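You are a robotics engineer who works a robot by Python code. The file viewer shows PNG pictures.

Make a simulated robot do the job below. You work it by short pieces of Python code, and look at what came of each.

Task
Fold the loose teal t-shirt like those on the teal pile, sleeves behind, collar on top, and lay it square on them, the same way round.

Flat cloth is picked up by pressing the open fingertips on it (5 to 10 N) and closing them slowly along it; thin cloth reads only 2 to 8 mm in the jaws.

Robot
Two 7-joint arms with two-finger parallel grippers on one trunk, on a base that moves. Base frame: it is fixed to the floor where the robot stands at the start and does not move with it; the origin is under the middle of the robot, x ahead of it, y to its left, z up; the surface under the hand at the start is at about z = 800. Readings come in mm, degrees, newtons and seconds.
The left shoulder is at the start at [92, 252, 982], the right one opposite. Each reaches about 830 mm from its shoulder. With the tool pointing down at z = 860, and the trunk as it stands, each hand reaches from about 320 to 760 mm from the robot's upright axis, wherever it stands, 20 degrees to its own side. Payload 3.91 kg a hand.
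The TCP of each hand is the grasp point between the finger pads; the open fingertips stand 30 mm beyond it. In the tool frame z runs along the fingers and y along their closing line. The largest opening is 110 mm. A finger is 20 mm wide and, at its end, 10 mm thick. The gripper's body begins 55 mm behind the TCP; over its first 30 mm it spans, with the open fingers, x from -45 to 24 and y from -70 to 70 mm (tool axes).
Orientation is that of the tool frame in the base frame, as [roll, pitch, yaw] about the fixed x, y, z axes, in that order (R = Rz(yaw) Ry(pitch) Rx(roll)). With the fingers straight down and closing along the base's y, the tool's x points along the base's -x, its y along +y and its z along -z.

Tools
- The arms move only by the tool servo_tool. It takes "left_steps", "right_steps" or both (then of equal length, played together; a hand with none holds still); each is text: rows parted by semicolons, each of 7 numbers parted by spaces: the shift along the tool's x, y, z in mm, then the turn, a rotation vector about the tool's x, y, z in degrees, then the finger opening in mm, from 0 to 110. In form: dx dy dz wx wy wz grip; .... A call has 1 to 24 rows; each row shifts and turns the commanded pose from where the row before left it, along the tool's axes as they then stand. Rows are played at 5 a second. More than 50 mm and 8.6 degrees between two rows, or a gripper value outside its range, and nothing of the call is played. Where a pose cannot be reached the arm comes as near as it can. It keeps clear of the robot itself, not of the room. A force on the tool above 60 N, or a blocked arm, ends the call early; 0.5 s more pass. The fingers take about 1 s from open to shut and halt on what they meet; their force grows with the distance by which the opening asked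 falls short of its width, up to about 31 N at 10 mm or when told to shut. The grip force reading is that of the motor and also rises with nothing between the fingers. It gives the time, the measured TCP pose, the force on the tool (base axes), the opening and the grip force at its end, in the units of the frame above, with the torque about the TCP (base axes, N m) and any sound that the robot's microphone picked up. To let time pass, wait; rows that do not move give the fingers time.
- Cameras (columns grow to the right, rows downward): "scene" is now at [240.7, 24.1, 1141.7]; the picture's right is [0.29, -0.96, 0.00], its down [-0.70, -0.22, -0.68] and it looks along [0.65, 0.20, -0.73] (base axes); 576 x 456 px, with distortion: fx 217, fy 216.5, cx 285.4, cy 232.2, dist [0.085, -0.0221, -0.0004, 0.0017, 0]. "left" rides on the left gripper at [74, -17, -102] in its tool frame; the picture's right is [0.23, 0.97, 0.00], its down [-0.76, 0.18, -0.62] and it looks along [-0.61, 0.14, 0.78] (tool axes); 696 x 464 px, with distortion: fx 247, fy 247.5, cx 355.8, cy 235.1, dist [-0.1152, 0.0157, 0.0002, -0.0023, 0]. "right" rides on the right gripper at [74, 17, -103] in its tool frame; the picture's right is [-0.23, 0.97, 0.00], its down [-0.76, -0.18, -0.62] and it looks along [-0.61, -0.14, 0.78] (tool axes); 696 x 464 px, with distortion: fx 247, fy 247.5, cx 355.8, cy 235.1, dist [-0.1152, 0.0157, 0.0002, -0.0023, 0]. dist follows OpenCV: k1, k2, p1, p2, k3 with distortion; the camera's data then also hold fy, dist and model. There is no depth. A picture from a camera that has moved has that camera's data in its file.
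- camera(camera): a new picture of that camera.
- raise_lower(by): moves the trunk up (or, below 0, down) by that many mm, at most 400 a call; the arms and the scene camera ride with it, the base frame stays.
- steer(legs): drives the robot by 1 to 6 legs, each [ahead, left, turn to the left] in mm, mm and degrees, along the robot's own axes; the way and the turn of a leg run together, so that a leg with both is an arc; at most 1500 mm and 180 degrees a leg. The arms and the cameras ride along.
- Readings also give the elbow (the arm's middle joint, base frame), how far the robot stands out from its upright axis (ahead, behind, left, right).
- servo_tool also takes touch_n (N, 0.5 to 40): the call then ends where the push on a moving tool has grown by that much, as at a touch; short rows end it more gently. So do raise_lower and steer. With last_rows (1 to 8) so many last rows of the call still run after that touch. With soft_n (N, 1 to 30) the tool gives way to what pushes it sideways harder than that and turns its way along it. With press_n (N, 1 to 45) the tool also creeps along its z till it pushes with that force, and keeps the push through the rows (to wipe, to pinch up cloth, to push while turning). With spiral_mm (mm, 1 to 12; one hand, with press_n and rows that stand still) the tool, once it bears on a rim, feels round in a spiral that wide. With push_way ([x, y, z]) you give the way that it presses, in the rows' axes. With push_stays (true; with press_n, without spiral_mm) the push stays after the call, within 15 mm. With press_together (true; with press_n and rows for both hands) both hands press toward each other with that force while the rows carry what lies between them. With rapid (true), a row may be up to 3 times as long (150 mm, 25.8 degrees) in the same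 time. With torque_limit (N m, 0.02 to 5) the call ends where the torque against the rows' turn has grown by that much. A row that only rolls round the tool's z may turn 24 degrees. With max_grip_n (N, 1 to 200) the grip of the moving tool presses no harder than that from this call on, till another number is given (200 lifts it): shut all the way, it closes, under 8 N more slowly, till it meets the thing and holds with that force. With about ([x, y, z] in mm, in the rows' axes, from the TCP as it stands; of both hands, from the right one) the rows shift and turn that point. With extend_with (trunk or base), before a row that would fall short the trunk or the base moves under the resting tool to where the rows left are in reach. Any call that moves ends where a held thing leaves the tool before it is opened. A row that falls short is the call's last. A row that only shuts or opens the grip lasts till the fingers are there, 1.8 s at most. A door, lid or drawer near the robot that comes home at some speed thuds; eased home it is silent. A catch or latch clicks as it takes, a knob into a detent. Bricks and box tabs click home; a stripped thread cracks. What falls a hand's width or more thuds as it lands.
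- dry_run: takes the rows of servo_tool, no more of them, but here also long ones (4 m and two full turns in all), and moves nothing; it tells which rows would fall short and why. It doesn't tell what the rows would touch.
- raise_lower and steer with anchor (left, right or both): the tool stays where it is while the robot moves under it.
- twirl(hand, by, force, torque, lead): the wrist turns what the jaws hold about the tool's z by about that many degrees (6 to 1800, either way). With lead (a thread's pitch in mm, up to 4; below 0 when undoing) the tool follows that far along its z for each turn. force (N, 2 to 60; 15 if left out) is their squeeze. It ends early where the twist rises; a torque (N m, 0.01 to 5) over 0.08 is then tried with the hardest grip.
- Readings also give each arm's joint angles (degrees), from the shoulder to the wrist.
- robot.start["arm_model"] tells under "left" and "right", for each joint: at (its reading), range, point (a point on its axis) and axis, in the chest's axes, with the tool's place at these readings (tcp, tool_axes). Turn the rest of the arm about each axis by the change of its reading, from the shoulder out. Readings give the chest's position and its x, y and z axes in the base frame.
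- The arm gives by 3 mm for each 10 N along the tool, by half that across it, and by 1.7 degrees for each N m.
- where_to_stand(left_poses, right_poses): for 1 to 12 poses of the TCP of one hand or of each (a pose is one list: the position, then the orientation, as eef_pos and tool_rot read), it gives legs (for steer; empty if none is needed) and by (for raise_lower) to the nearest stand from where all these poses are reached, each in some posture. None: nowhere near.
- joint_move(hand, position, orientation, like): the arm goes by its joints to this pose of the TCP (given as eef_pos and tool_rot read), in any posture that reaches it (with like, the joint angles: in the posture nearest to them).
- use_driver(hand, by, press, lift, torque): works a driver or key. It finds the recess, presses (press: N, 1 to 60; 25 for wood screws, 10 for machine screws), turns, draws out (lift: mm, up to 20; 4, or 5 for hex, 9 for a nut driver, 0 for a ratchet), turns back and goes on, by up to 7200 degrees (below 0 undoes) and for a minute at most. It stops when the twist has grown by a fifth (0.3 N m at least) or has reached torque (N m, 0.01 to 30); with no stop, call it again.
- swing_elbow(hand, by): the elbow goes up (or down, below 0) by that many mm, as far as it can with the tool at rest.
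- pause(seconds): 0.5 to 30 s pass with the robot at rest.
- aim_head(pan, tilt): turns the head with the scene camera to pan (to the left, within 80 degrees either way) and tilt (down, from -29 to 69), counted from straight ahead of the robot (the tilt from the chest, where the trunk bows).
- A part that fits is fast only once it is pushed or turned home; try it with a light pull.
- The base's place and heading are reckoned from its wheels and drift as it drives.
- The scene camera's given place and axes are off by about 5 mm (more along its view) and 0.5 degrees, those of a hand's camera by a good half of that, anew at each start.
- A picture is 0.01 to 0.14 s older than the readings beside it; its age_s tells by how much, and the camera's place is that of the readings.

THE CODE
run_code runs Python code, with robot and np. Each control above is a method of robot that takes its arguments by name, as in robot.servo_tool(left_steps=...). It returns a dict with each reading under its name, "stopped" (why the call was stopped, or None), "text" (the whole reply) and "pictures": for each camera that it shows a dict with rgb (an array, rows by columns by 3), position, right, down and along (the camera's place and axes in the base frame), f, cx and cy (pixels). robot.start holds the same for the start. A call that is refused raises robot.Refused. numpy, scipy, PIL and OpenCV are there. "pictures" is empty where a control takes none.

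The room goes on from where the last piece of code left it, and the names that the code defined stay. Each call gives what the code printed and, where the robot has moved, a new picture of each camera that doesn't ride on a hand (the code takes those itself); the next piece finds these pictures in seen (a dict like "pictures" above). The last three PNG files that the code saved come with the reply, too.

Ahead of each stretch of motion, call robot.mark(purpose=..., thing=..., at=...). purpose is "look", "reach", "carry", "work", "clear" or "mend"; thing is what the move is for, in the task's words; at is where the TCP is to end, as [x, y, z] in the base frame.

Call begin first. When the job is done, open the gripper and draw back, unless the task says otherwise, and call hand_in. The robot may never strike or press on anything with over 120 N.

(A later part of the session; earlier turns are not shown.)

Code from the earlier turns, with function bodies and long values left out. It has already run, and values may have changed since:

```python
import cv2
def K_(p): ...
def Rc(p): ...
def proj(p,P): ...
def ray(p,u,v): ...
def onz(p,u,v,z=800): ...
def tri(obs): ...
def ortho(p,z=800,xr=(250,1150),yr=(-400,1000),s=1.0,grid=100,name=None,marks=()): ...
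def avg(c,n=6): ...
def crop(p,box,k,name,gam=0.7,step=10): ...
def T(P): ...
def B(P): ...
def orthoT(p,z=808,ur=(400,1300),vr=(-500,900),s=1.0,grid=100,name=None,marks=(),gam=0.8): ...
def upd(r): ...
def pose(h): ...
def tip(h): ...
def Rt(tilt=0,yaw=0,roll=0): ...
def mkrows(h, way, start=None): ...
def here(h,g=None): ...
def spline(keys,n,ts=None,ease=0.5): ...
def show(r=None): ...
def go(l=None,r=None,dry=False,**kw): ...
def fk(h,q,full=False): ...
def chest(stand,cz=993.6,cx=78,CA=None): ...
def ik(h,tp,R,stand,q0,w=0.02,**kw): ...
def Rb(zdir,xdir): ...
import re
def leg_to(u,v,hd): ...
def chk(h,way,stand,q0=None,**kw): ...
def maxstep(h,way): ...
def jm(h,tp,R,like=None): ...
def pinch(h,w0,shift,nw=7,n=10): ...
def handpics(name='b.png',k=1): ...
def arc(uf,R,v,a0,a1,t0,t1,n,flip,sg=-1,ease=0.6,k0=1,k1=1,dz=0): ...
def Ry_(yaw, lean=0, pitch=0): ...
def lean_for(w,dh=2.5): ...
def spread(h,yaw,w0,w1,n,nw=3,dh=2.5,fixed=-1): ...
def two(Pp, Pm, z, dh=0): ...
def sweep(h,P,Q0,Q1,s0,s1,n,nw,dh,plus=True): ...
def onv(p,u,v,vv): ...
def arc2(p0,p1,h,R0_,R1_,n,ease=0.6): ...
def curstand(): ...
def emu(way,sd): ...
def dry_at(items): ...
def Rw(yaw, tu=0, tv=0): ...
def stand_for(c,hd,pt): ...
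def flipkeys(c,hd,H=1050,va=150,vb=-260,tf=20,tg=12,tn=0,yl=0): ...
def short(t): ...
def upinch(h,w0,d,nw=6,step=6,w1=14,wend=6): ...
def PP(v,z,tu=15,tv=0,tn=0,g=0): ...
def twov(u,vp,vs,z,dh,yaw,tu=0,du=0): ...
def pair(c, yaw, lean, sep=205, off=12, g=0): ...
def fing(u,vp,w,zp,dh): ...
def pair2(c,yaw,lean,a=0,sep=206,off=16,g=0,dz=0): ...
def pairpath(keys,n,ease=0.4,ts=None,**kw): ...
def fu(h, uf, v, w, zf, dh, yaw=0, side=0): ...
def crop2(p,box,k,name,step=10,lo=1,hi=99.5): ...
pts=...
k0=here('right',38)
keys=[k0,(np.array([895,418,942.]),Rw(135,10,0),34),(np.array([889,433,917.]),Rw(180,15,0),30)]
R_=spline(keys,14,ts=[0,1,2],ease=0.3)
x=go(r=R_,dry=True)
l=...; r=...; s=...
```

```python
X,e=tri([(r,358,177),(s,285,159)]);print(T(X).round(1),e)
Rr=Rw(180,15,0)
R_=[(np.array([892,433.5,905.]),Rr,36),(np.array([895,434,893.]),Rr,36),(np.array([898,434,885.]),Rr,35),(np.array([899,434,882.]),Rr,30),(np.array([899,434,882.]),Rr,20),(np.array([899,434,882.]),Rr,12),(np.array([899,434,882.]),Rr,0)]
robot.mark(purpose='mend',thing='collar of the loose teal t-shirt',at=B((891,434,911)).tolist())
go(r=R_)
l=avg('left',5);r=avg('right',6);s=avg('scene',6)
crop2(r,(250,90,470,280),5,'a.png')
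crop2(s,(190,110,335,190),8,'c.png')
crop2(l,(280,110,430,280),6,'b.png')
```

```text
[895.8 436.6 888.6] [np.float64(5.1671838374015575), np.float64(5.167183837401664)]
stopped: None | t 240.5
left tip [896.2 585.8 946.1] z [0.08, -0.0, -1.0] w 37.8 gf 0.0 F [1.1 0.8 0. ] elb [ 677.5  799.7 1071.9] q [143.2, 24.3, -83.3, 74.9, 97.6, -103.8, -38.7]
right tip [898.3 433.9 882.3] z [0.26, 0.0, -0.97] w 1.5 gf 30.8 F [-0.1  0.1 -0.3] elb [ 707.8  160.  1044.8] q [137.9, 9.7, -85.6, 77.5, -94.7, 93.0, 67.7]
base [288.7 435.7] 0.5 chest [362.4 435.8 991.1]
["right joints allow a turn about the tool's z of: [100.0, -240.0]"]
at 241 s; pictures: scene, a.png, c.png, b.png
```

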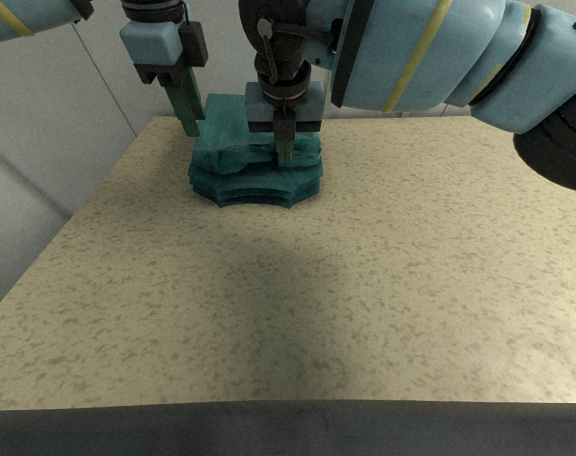

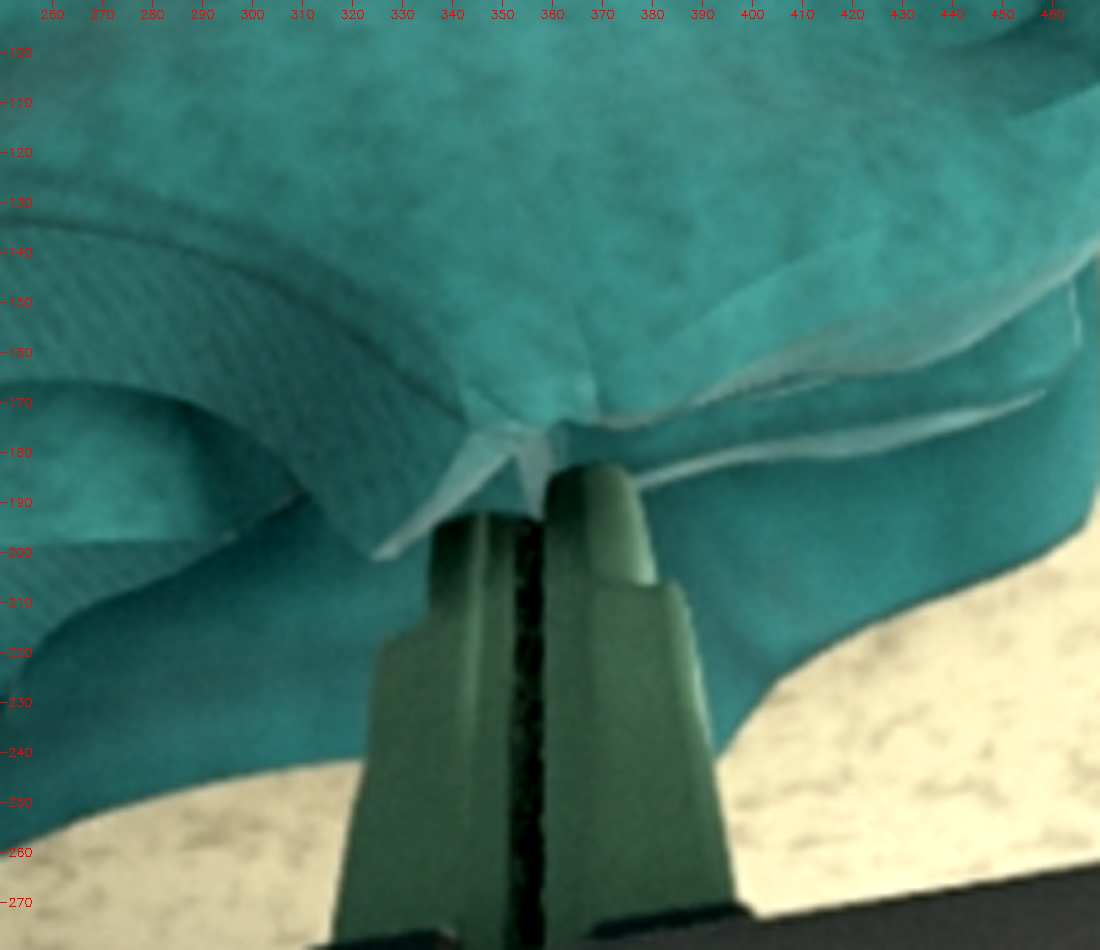

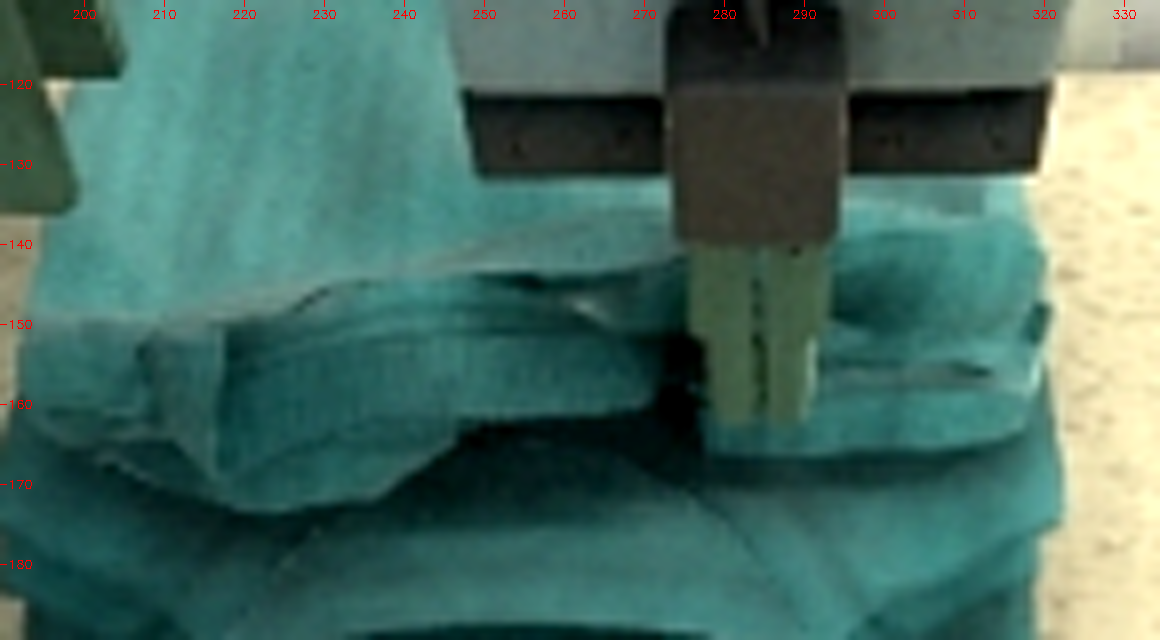

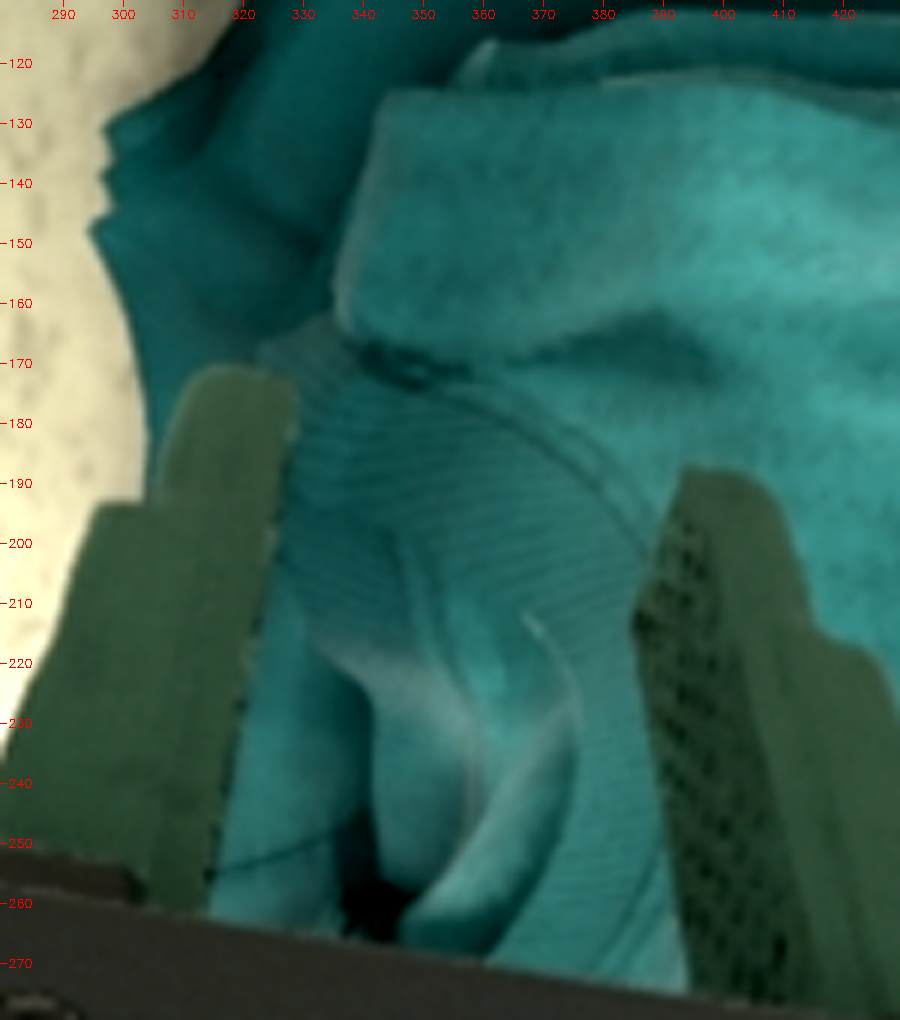

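```python
keys=[here('right',0),(np.array([886,431,890.]),Rw(180,18,0),0),(np.array([868,427,891.]),Rw(180,22,3),0),(np.array([852,424,884.]),Rw(180,25,6),0)]
R_=spline(keys,9,ease=0.4)
robot.mark(purpose='mend',thing='collar of the loose teal t-shirt',at=B((840,421,911)).tolist())
go(r=R_)
l=avg('left',5);r=avg('right',6);s=avg('scene',6)
crop2(r,(200,40,500,280),4,'a.png')
crop2(s,(180,90,335,210),7,'c.png')
orthoT(r,885,(820,1020),(340,640),4,20,'b.png',gam=0.6)
```

```text
stopped: None | t 242.8
left tip [896.3 585.9 946. ] z [0.08, -0.0, -1.0] w 37.8 gf 0.0 F [0.9 0.9 0. ] elb [ 677.5  799.7 1071.9] q [143.2, 24.3, -83.3, 74.9, 97.6, -103.8, -38.7]
right tip [852.6 424.3 883.7] z [0.42, 0.1, -0.9] w 1.5 gf 30.6 F [ 0.5  0.2 -0.2] elb [ 700.   103.9 1041.1] q [137.4, 19.6, -84.6, 102.0, -102.5, 88.1, 84.8]
base [288.7 435.7] 0.5 chest [362.5 435.9 991.1]
["right joints allow a turn about the tool's z of: [100.0, -250.0]"]
at 243 s; pictures: scene, a.png, c.png, b.png
```

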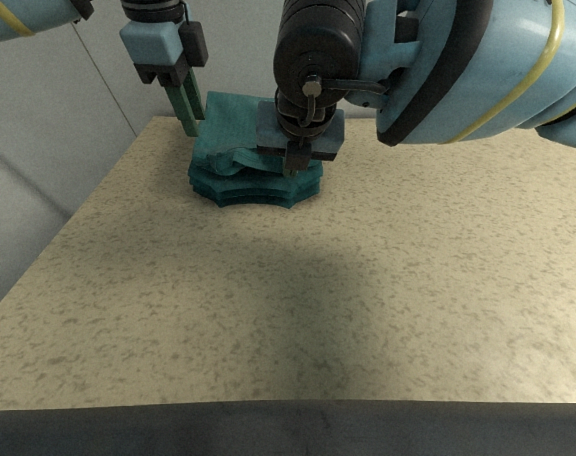

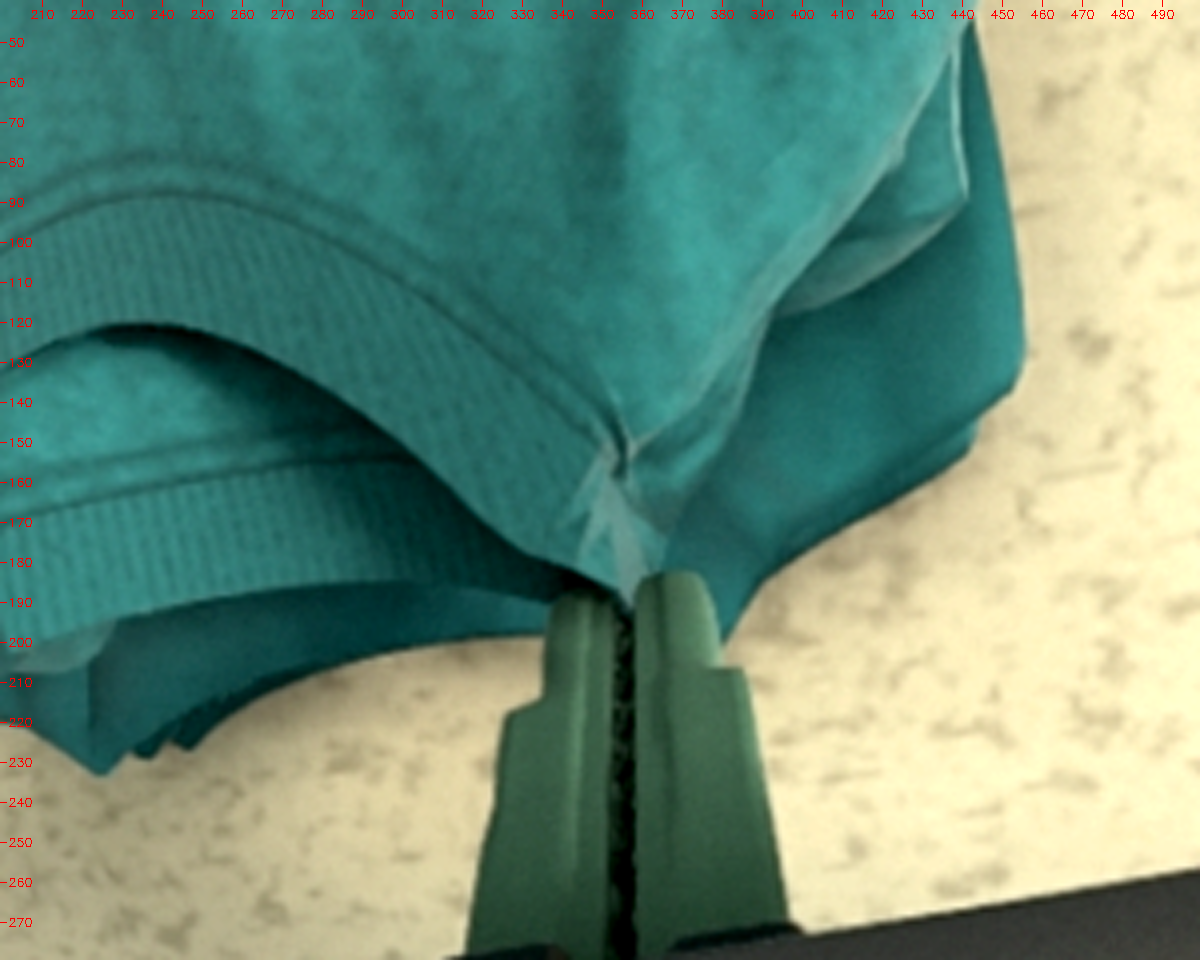

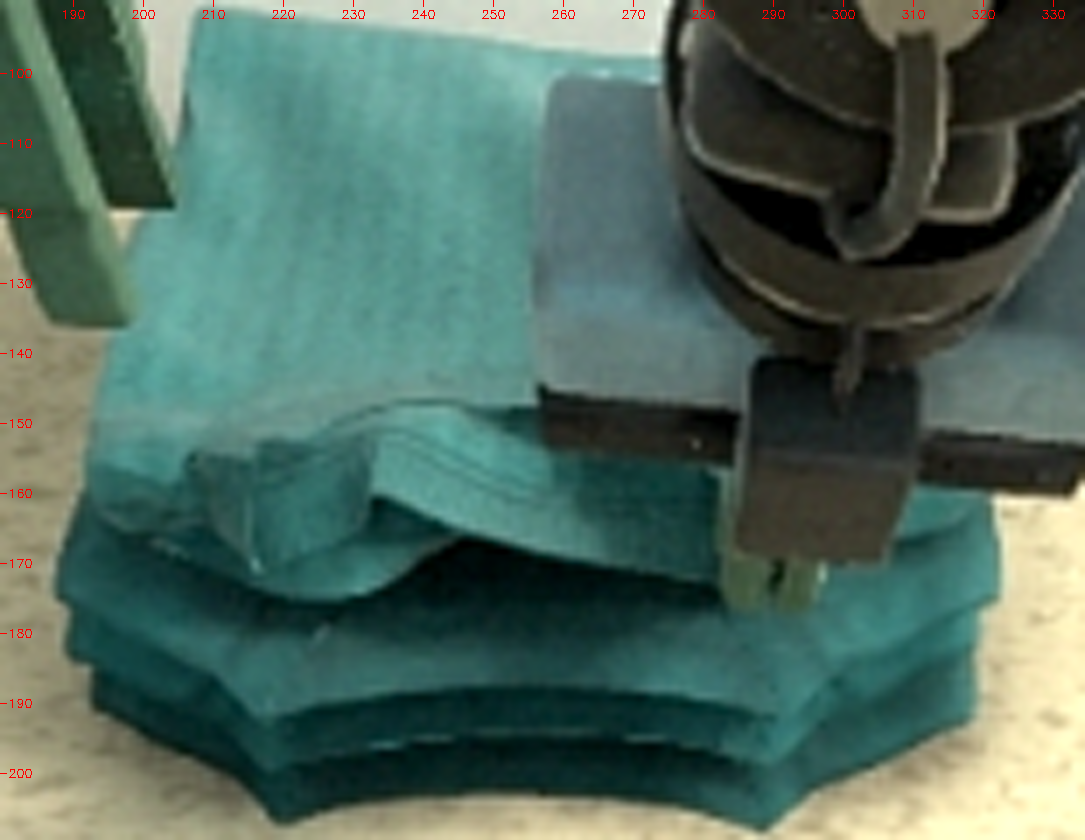

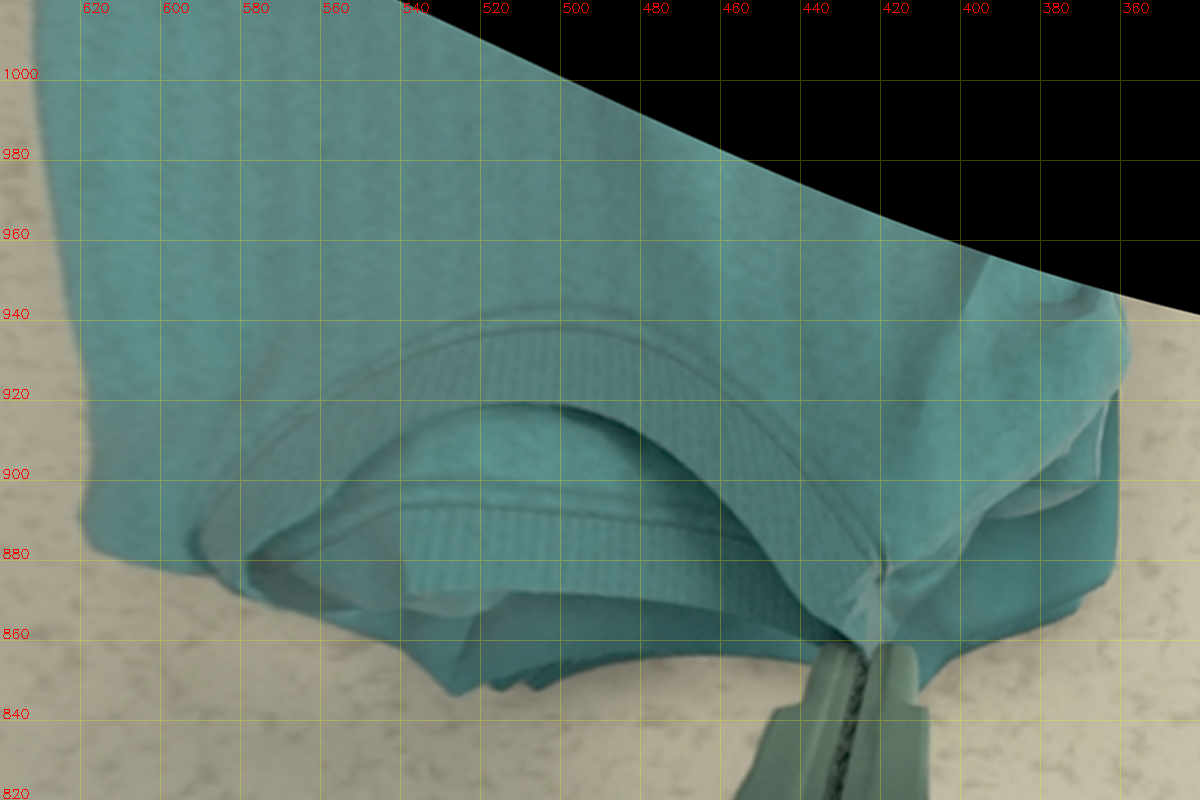

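```python
l=avg('left',8);r=avg('right',6);s=avg('scene',8)
crop2(l,(290,100,420,280),6,'a.png')
crop2(r,(100,90,260,250),6,'b.png')
orthoT(l,885,(820,1260),(400,680),2.2,50,'c.png',gam=0.6)
```

```text
at 243 s; pictures: a.png, b.png, c.png
```

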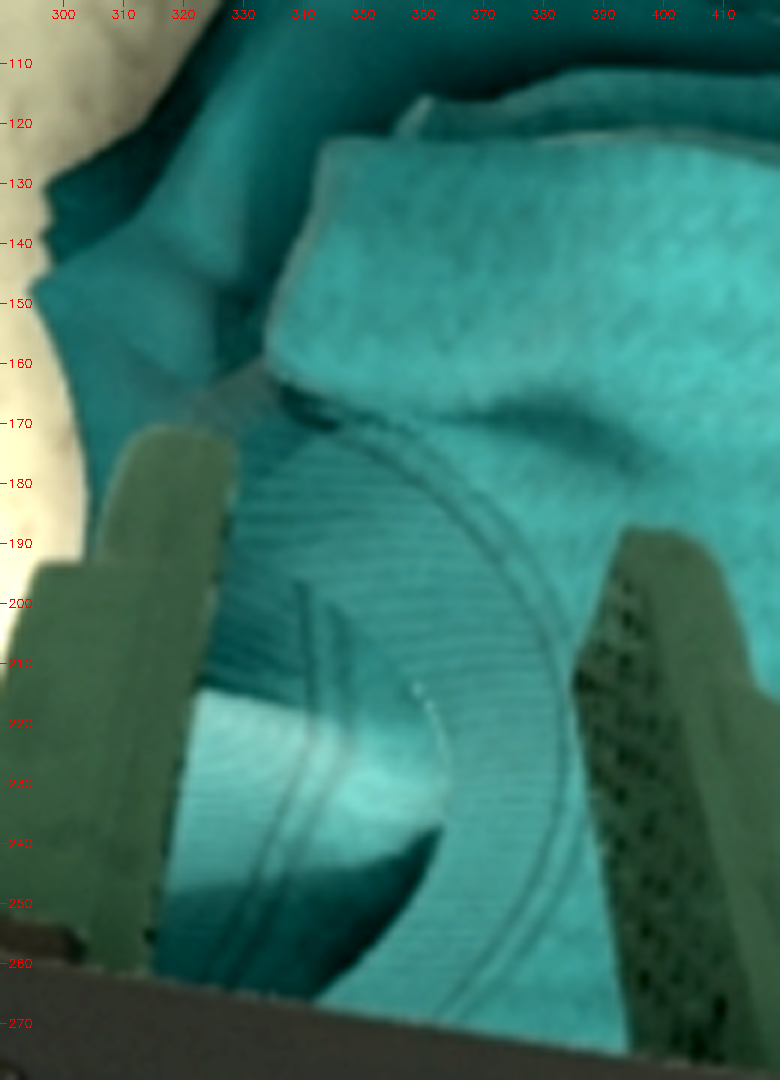

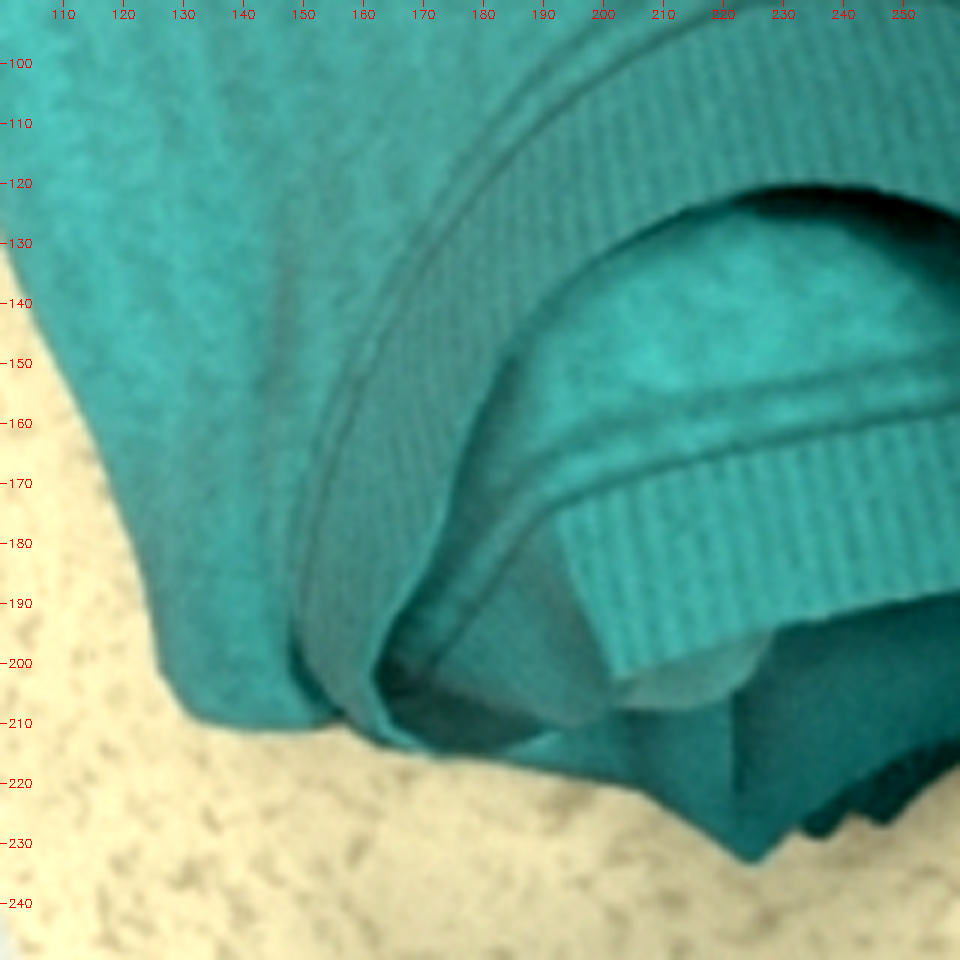

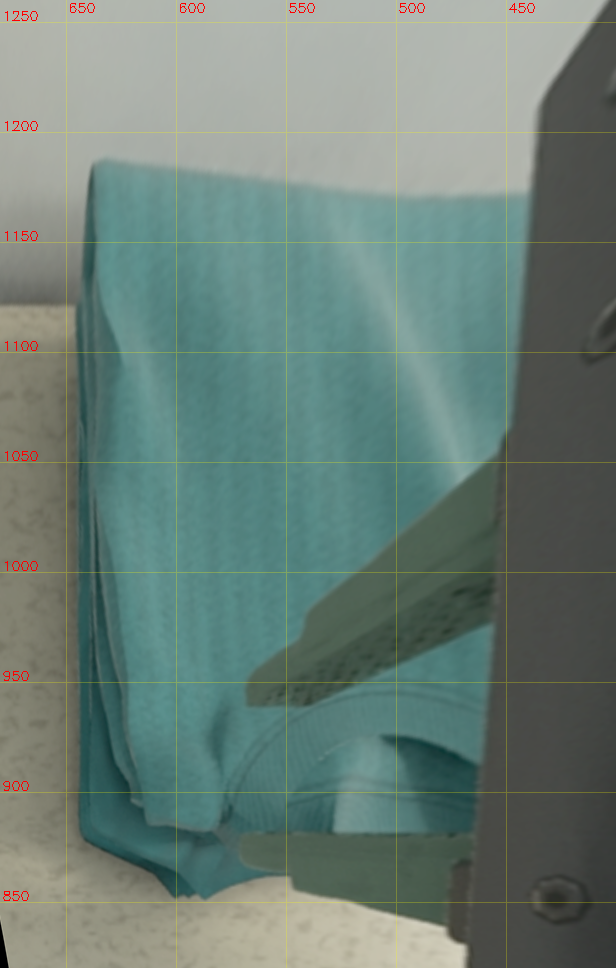

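```python
crop2(l,(440,90,640,230),6,'a.png')
crop2(s,(195,80,285,130),10,'b.png')
```

```text
at 243 s; pictures: a.png, b.png
```

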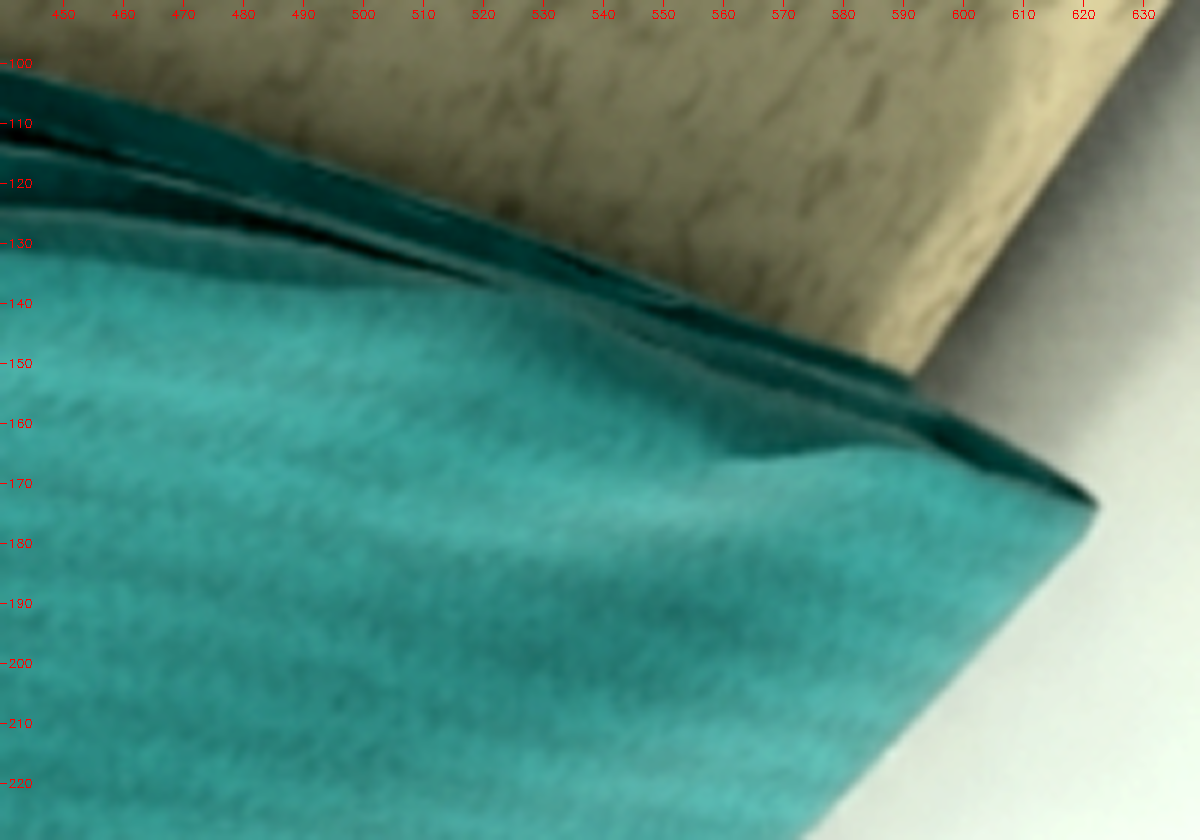

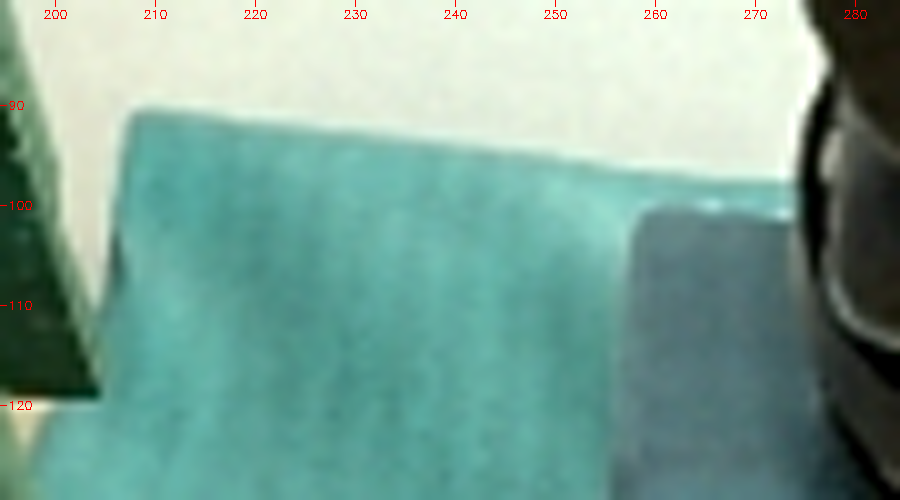

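```python
for nm,o in [('far L corner',[(l,622.5,174),(s,208,90.7)]),('dent',[(l,558,166),(s,207,107)]),('L tip',[(r,176,215.5),(s,215.5,171.5)]),('L knee',[(r,162,203),(s,215.5,152)]),('back rib knee',[(r,202,203),(s,232.5,160)]),('L junction',[(r,150,203),(l,337,164)]),('apex',[(r,236,120),(l,364,232)])]:
    X,e=tri(o);print(nm,T(X).round(0),np.round(e,1))
```

```text
far L corner [1154.  639.  905.] [1.6 1.6]
dent [1074.  626.  902.] [1.5 1.5]
L tip [868. 571. 881.] [1. 1.]
L knee [880. 562. 906.] [6.4 6.4]
back rib knee [872. 533. 897.] [5. 5.]
L junction [884. 583. 892.] [1.8 1.8]
apex [927. 503. 868.] [3.3 3.3]
at 243 s; pictures: none, as the robot has not moved
```

```python
R_=[(np.array([853.5,424,877.]),Rw(180,24,11),0),(np.array([854.5,424,871.]),Rw(180,23,16),0),(np.array([855,424,868.]),Rw(180,22,19),0),(np.array([855,424,868.]),Rw(180,22,19),14),(np.array([855,424,868.]),Rw(180,22,19),18)]
keys=[R_[-1],(np.array([843,418,890.]),Rw(180,20,16),20),(np.array([852,402,925.]),Rw(180,14,8),28),(np.array([885,385,945.]),Rw(180,8,0),34)]
R_+=spline(keys,9,ease=0.4)
x=go(r=R_,dry=True)
if 'short' not in x['text']:
    robot.mark(purpose='mend',thing='shoulder of the loose teal t-shirt',at=B((881,385,975)).tolist())
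    go(r=R_)
    l=avg('left',5);r=avg('right',6);s=avg('scene',8)
    crop2(r,(200,40,500,280),4,'a.png')
    crop2(s,(180,80,335,210),7,'c.png')
    orthoT(r,885,(820,1060),(340,640),4,20,'b.png',gam=0.6)
```

```text
every row is in reach
stopped: None | t 246.9
left tip [896.2 585.6 946.2] z [0.08, -0.0, -1.0] w 37.8 gf 0.0 F [0.9 0.9 0. ] elb [ 676.4  800.2 1072. ] q [143.1, 24.3, -83.3, 74.9, 97.5, -103.6, -38.7]
right tip [884.2 384.6 945.6] z [0.15, -0.0, -0.99] w 34.5 gf 0.1 F [ 0.   0.  -0.3] elb [ 697.5  132.7 1075. ] q [142.8, 14.4, -81.8, 75.2, -85.5, 101.7, 62.4]
base [288.7 435.7] 0.5 chest [362.5 435.6 992.5]
["right joints allow a turn about the tool's z of: [110.0, -230.0]"]
at 247 s; pictures: scene, a.png, c.png, b.png
```

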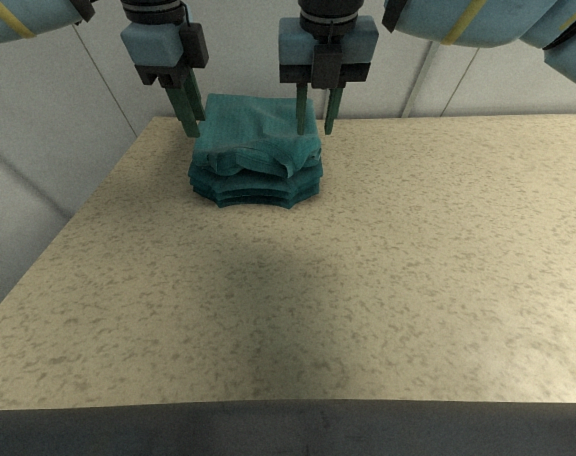

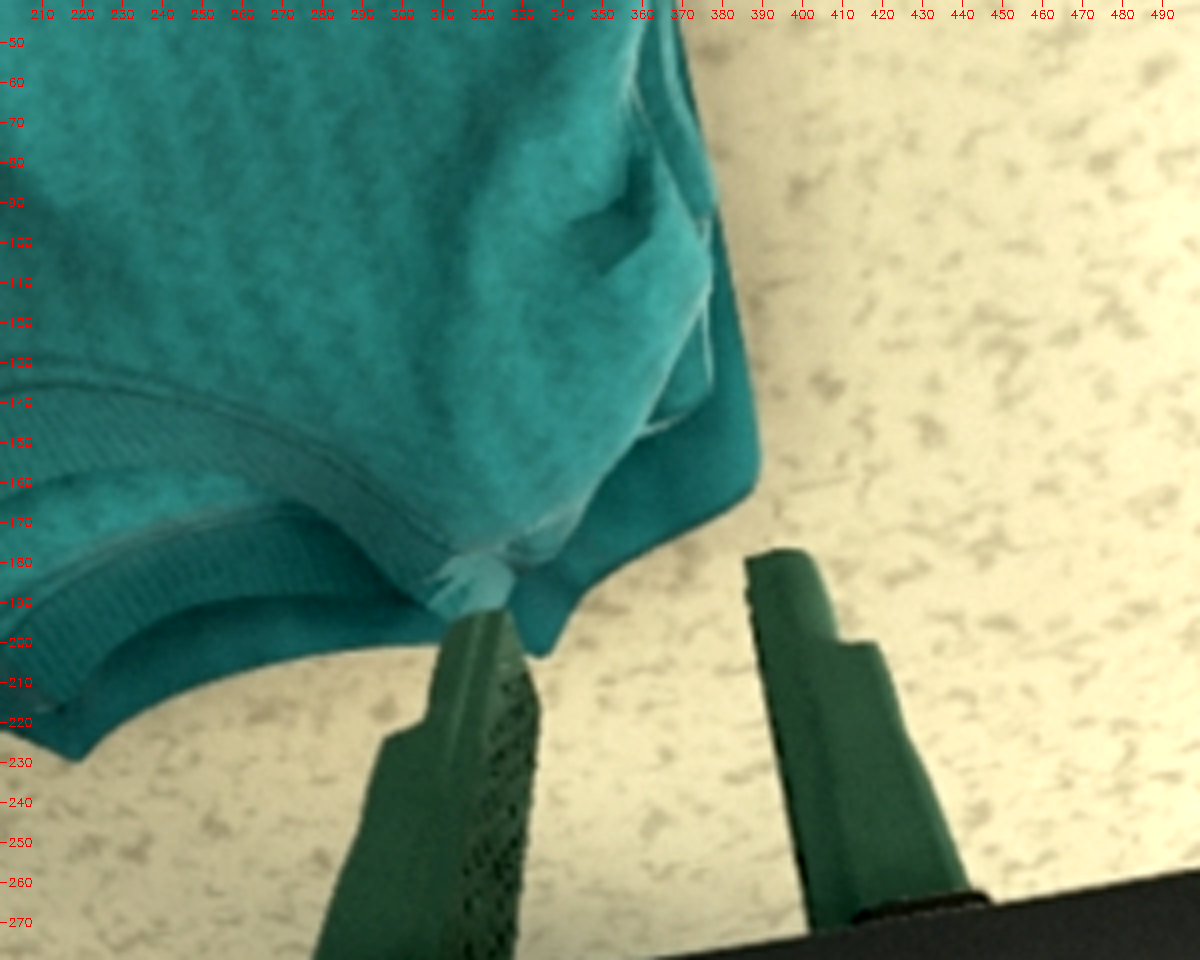

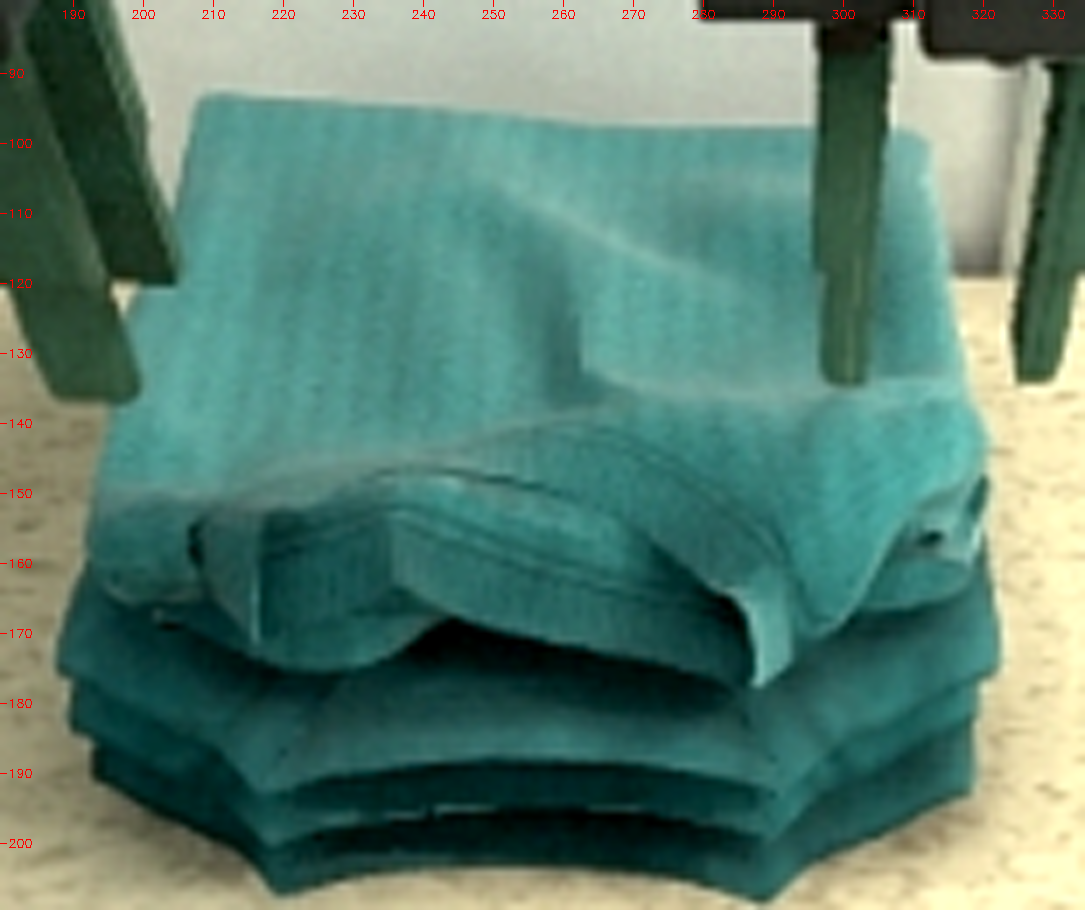

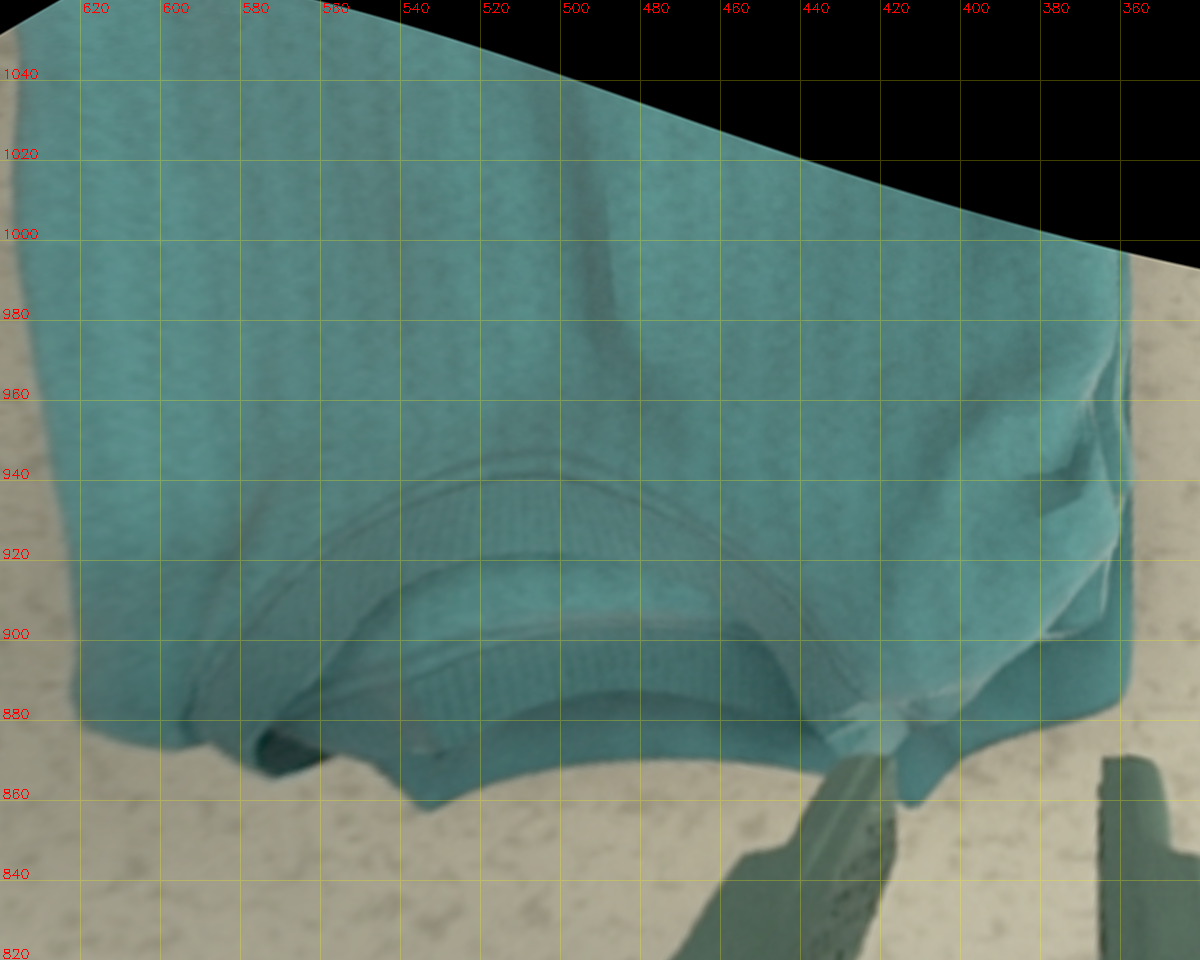

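```python
l=avg('left',10);r=avg('right',10);s=avg('scene',14)
crop2(r,(300,60,400,200),8,'a.png')
crop2(s,(275,128,330,185),16,'b.png',step=5)
def gray(p,z,ur,vr,sc):
    a=orthoT(p,z,ur,vr,sc,0,gam=1).astype(np.float32); 
    m=(a[...,1]>a[...,0]*1.35)&(a[...,2]>a[...,1]*0.85)&(a[...,1]>15)
    g=np.log(a[...,1]+5); g=cv2.GaussianBlur(g,(0,0),1.0)-cv2.GaussianBlur(g,(0,0),5); 
    return g,cv2.erode(m.astype(np.uint8),np.ones((5,5),np.uint8))>0
def hmap(ps,ur,vr,zs=np.arange(850,925,1.5),win=11):
    C=[]
    for z in zs:
        G=[gray(p,z,ur,vr,1) for p in ps]; num=0;den=0
        for i in range(len(ps)):
            for j in range(i):
                m=(G[i][1]&G[j][1]).astype(np.float32); f=lambda a: cv2.GaussianBlur(a*m,(0,0),win)
                a,b=np.clip(G[i][0],-.03,.03),np.clip(G[j][0],-.03,.03); w=f(np.ones_like(a)); n=f(a*b)/np.sqrt(f(a*a)*f(b*b)+1e-12)
                num=num+n*w*(w>0.4); den=den+w*(w>0.4)
        C.append(num/(den+0.2))
    C=np.array(C); return zs[C.argmax(0)],C.max(0)
H,Q=hmap([l,r],(840,1080),(340,650))
print('v:',list(range(620,360,-20)))
for u in range(1050,860,-20): print(u,' '.join(f'{H[1080-u,650-v]:4.0f}' if Q[1080-u,650-v]>0.25 else '   .' for v in range(620,360,-20)))
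views=[l,r]
```

```text
v: [620, 600, 580, 560, 540, 520, 500, 480, 460, 440, 420, 400, 380]
1050  864  852  850  850  892  874  854    .    .    .    .    .    .
1030  864  850  850  850  850  882  853    .    .    .    .    .    .
1010    .  906  877  850  850  882    .    .    .    .    .    .    .
990  877  906  877  894  850    .    .    .    .    .    .    .    .
970  853  877  877  884    .    .    .    .    .    .    .    .    .
950  877    .  895    .    .    .    .    .    .    .    .    .    .
930  877  883  883    .    .    .  900    .    .    .    .    .    .
910    .    .    .    .  912    .  900  894    .    .    .    .    .
890    .    .  868  913    .    .    .    .  877    .    .    .    .
870    .    .  866    .    .    .    .    .    .    .    .    .    .
at 247 s; pictures: a.png, b.png
```

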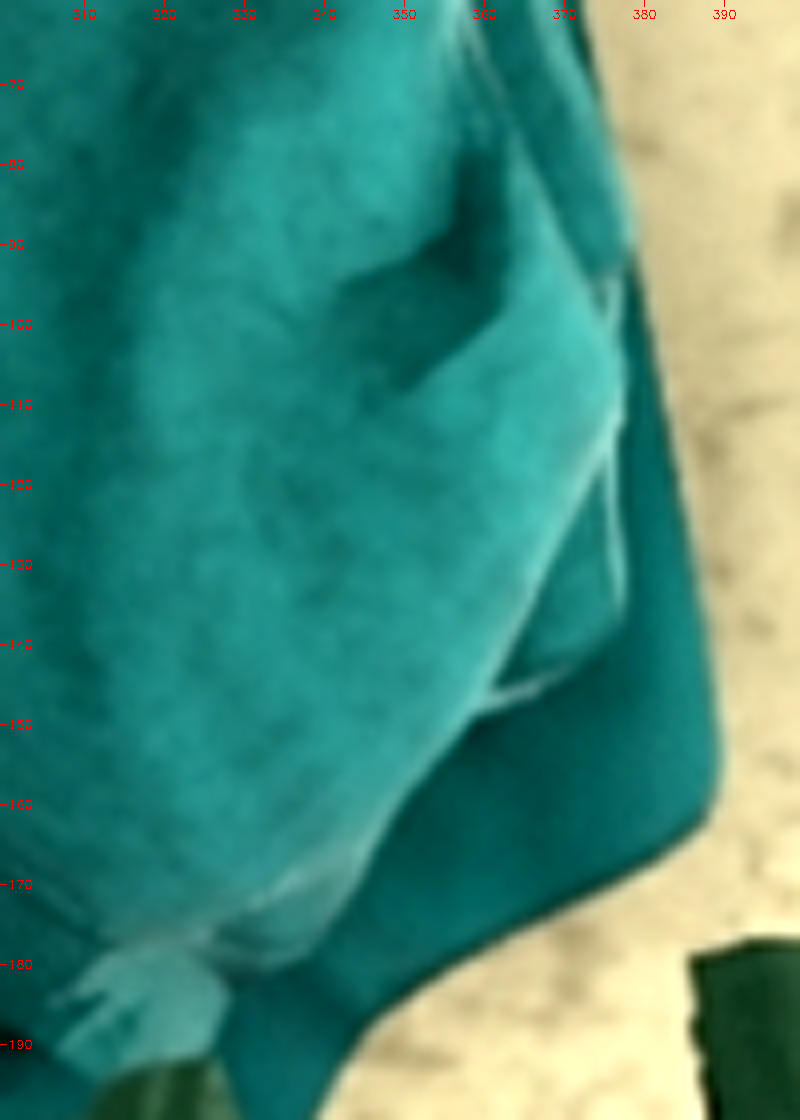

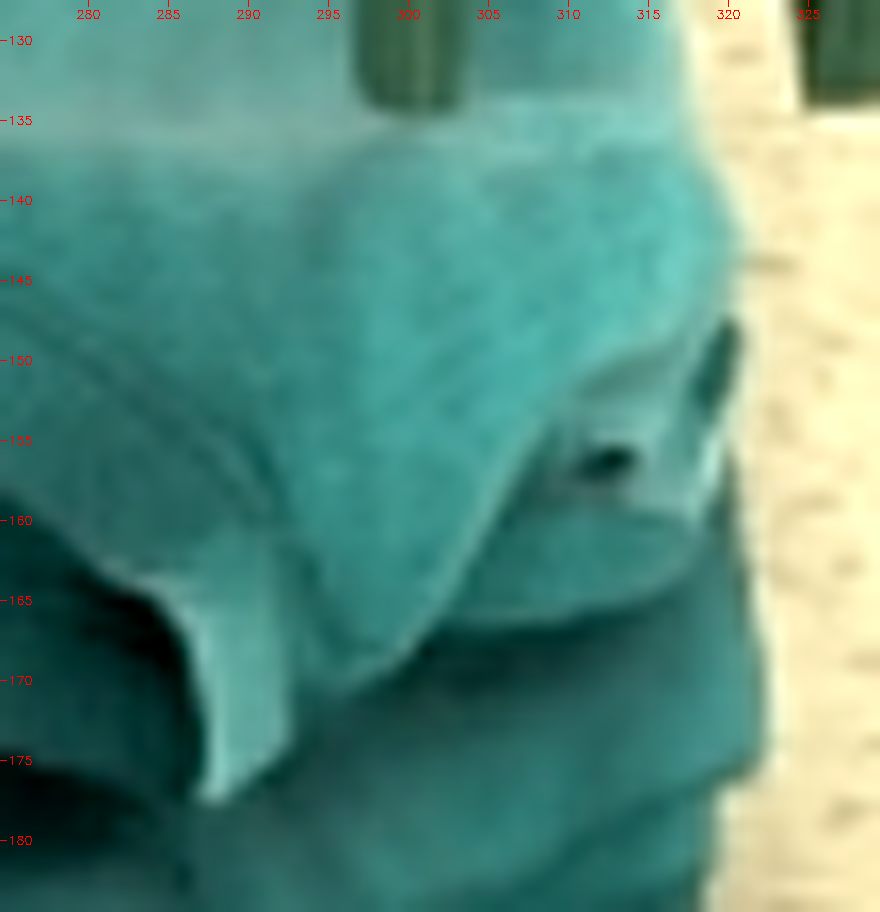

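```python
for nm,o in [('roll outer',[(r,377,106),(s,320.5,143)]),('roll mid',[(r,364,138),(s,309,153)]),('roll low',[(r,344,168),(s,301,167)]),('hem corner',[(r,376.5,137),(s,318,160)]),('hem notch',[(r,377,94),(s,320.5,148)]),('R tip',[(r,308,192),(s,287.5,177.5)]),('R knee',[(r,305,184),(s,285,164.5)])]:
    X,e=tri(o);print(nm,T(X).round(0),np.round(e,1))
print([T(onz(s,*q)).round(0) for q in [(316,156,885),(311,154,887),(317,150,890)]])
for ln in (40,45,50):
    print(ln,re.sub(r'; (no clear|another|the last pose|it does|with extend)[^)]*\)',')',robot.dry_run(left_steps=mkrows('left',[(np.array([980,590,960.]),Rw(-135,20,0),50),(np.array([1130,590,935.]),Rw(180,ln,0),60),(np.array([1180,590,878.]),Rw(180,ln,0),60)]))['text']))
```

```text
roll outer [930. 367. 903.] [5.9 5.9]
roll mid [910. 385. 893.] [10.4 10.4]
roll low [887. 404. 878.] [6.7 6.7]
hem corner [906. 371. 881.] [5.8 5.8]
hem notch [937. 365. 888.] [5.7 5.7]
R tip [869. 437. 868.] [0.6 0.6]
R knee [882. 437. 886.] [4.6 4.6]
[array([914., 381., 885.]), array([918., 391., 887.]), array([927., 378., 890.])]
40 left hand would fall short: row 3 (row 3: the arm is stretched; short by 55.0 mm and 0.0 degrees)
45 left hand would fall short: row 3 (row 3: the arm is stretched; short by 25.0 mm and 0.0 degrees)
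50 every row is in reach
at 247 s; pictures: scene
```

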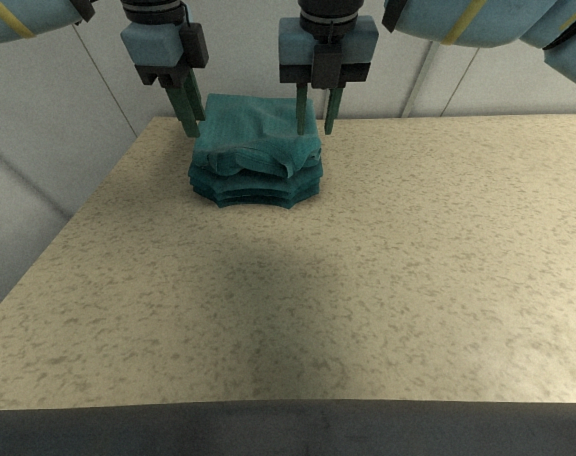

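```python
keys=[here('left',38),(np.array([985,592,962.]),Rw(-135,22,0),48),(np.array([1070,592,955.]),Rw(-170,42,0),56),(np.array([1128,590,938.]),Rw(180,50,0),60)]
L=spline(keys,18,ts=[0,1.1,2.1,2.7],ease=0.3)
print(maxstep('left',L))
x=go(l=L,dry=True)
if 'short' not in x['text']:
    robot.mark(purpose='mend',thing='fold of the loose teal t-shirt',at=B((1137,590,900)).tolist())
    go(l=L)
    l=avg('left',6);s=avg('scene',6)
    crop2(l,(100,0,696,300),2,'a.png',20)
    crop2(s,(180,60,335,210),6,'c.png')
    orthoT(l,885,(1000,1260),(340,700),3,20,'b.png',gam=0.6); print(T(l['position']))
```

```text
(np.float64(13.8), np.float64(7.3))
every row is in reach
stopped: None | t 251.1
left tip [1127.6  590.7  936.6] z [0.76, 0.0, -0.64] w 59.0 gf 0.1 F [1.2 1.  0.4] elb [ 699.3  751.4 1036. ] q [136.7, 15.6, -90.6, 53.1, 63.4, -58.7, -135.0]
right tip [884.1 384.8 945.4] z [0.15, -0.0, -0.99] w 34.5 gf 0.0 F [ 0.   0.  -0.3] elb [ 697.5  132.7 1075. ] q [142.8, 14.4, -81.8, 75.3, -85.5, 101.7, 62.5]
base [288.7 435.7] 0.5 chest [362.4 435.8 991.8]
["left joints allow a turn about the tool's z of: [40.0, -350.0]"]
[1073.3  608.5 1077.6]
at 251 s; pictures: scene, a.png, c.png, b.png
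```

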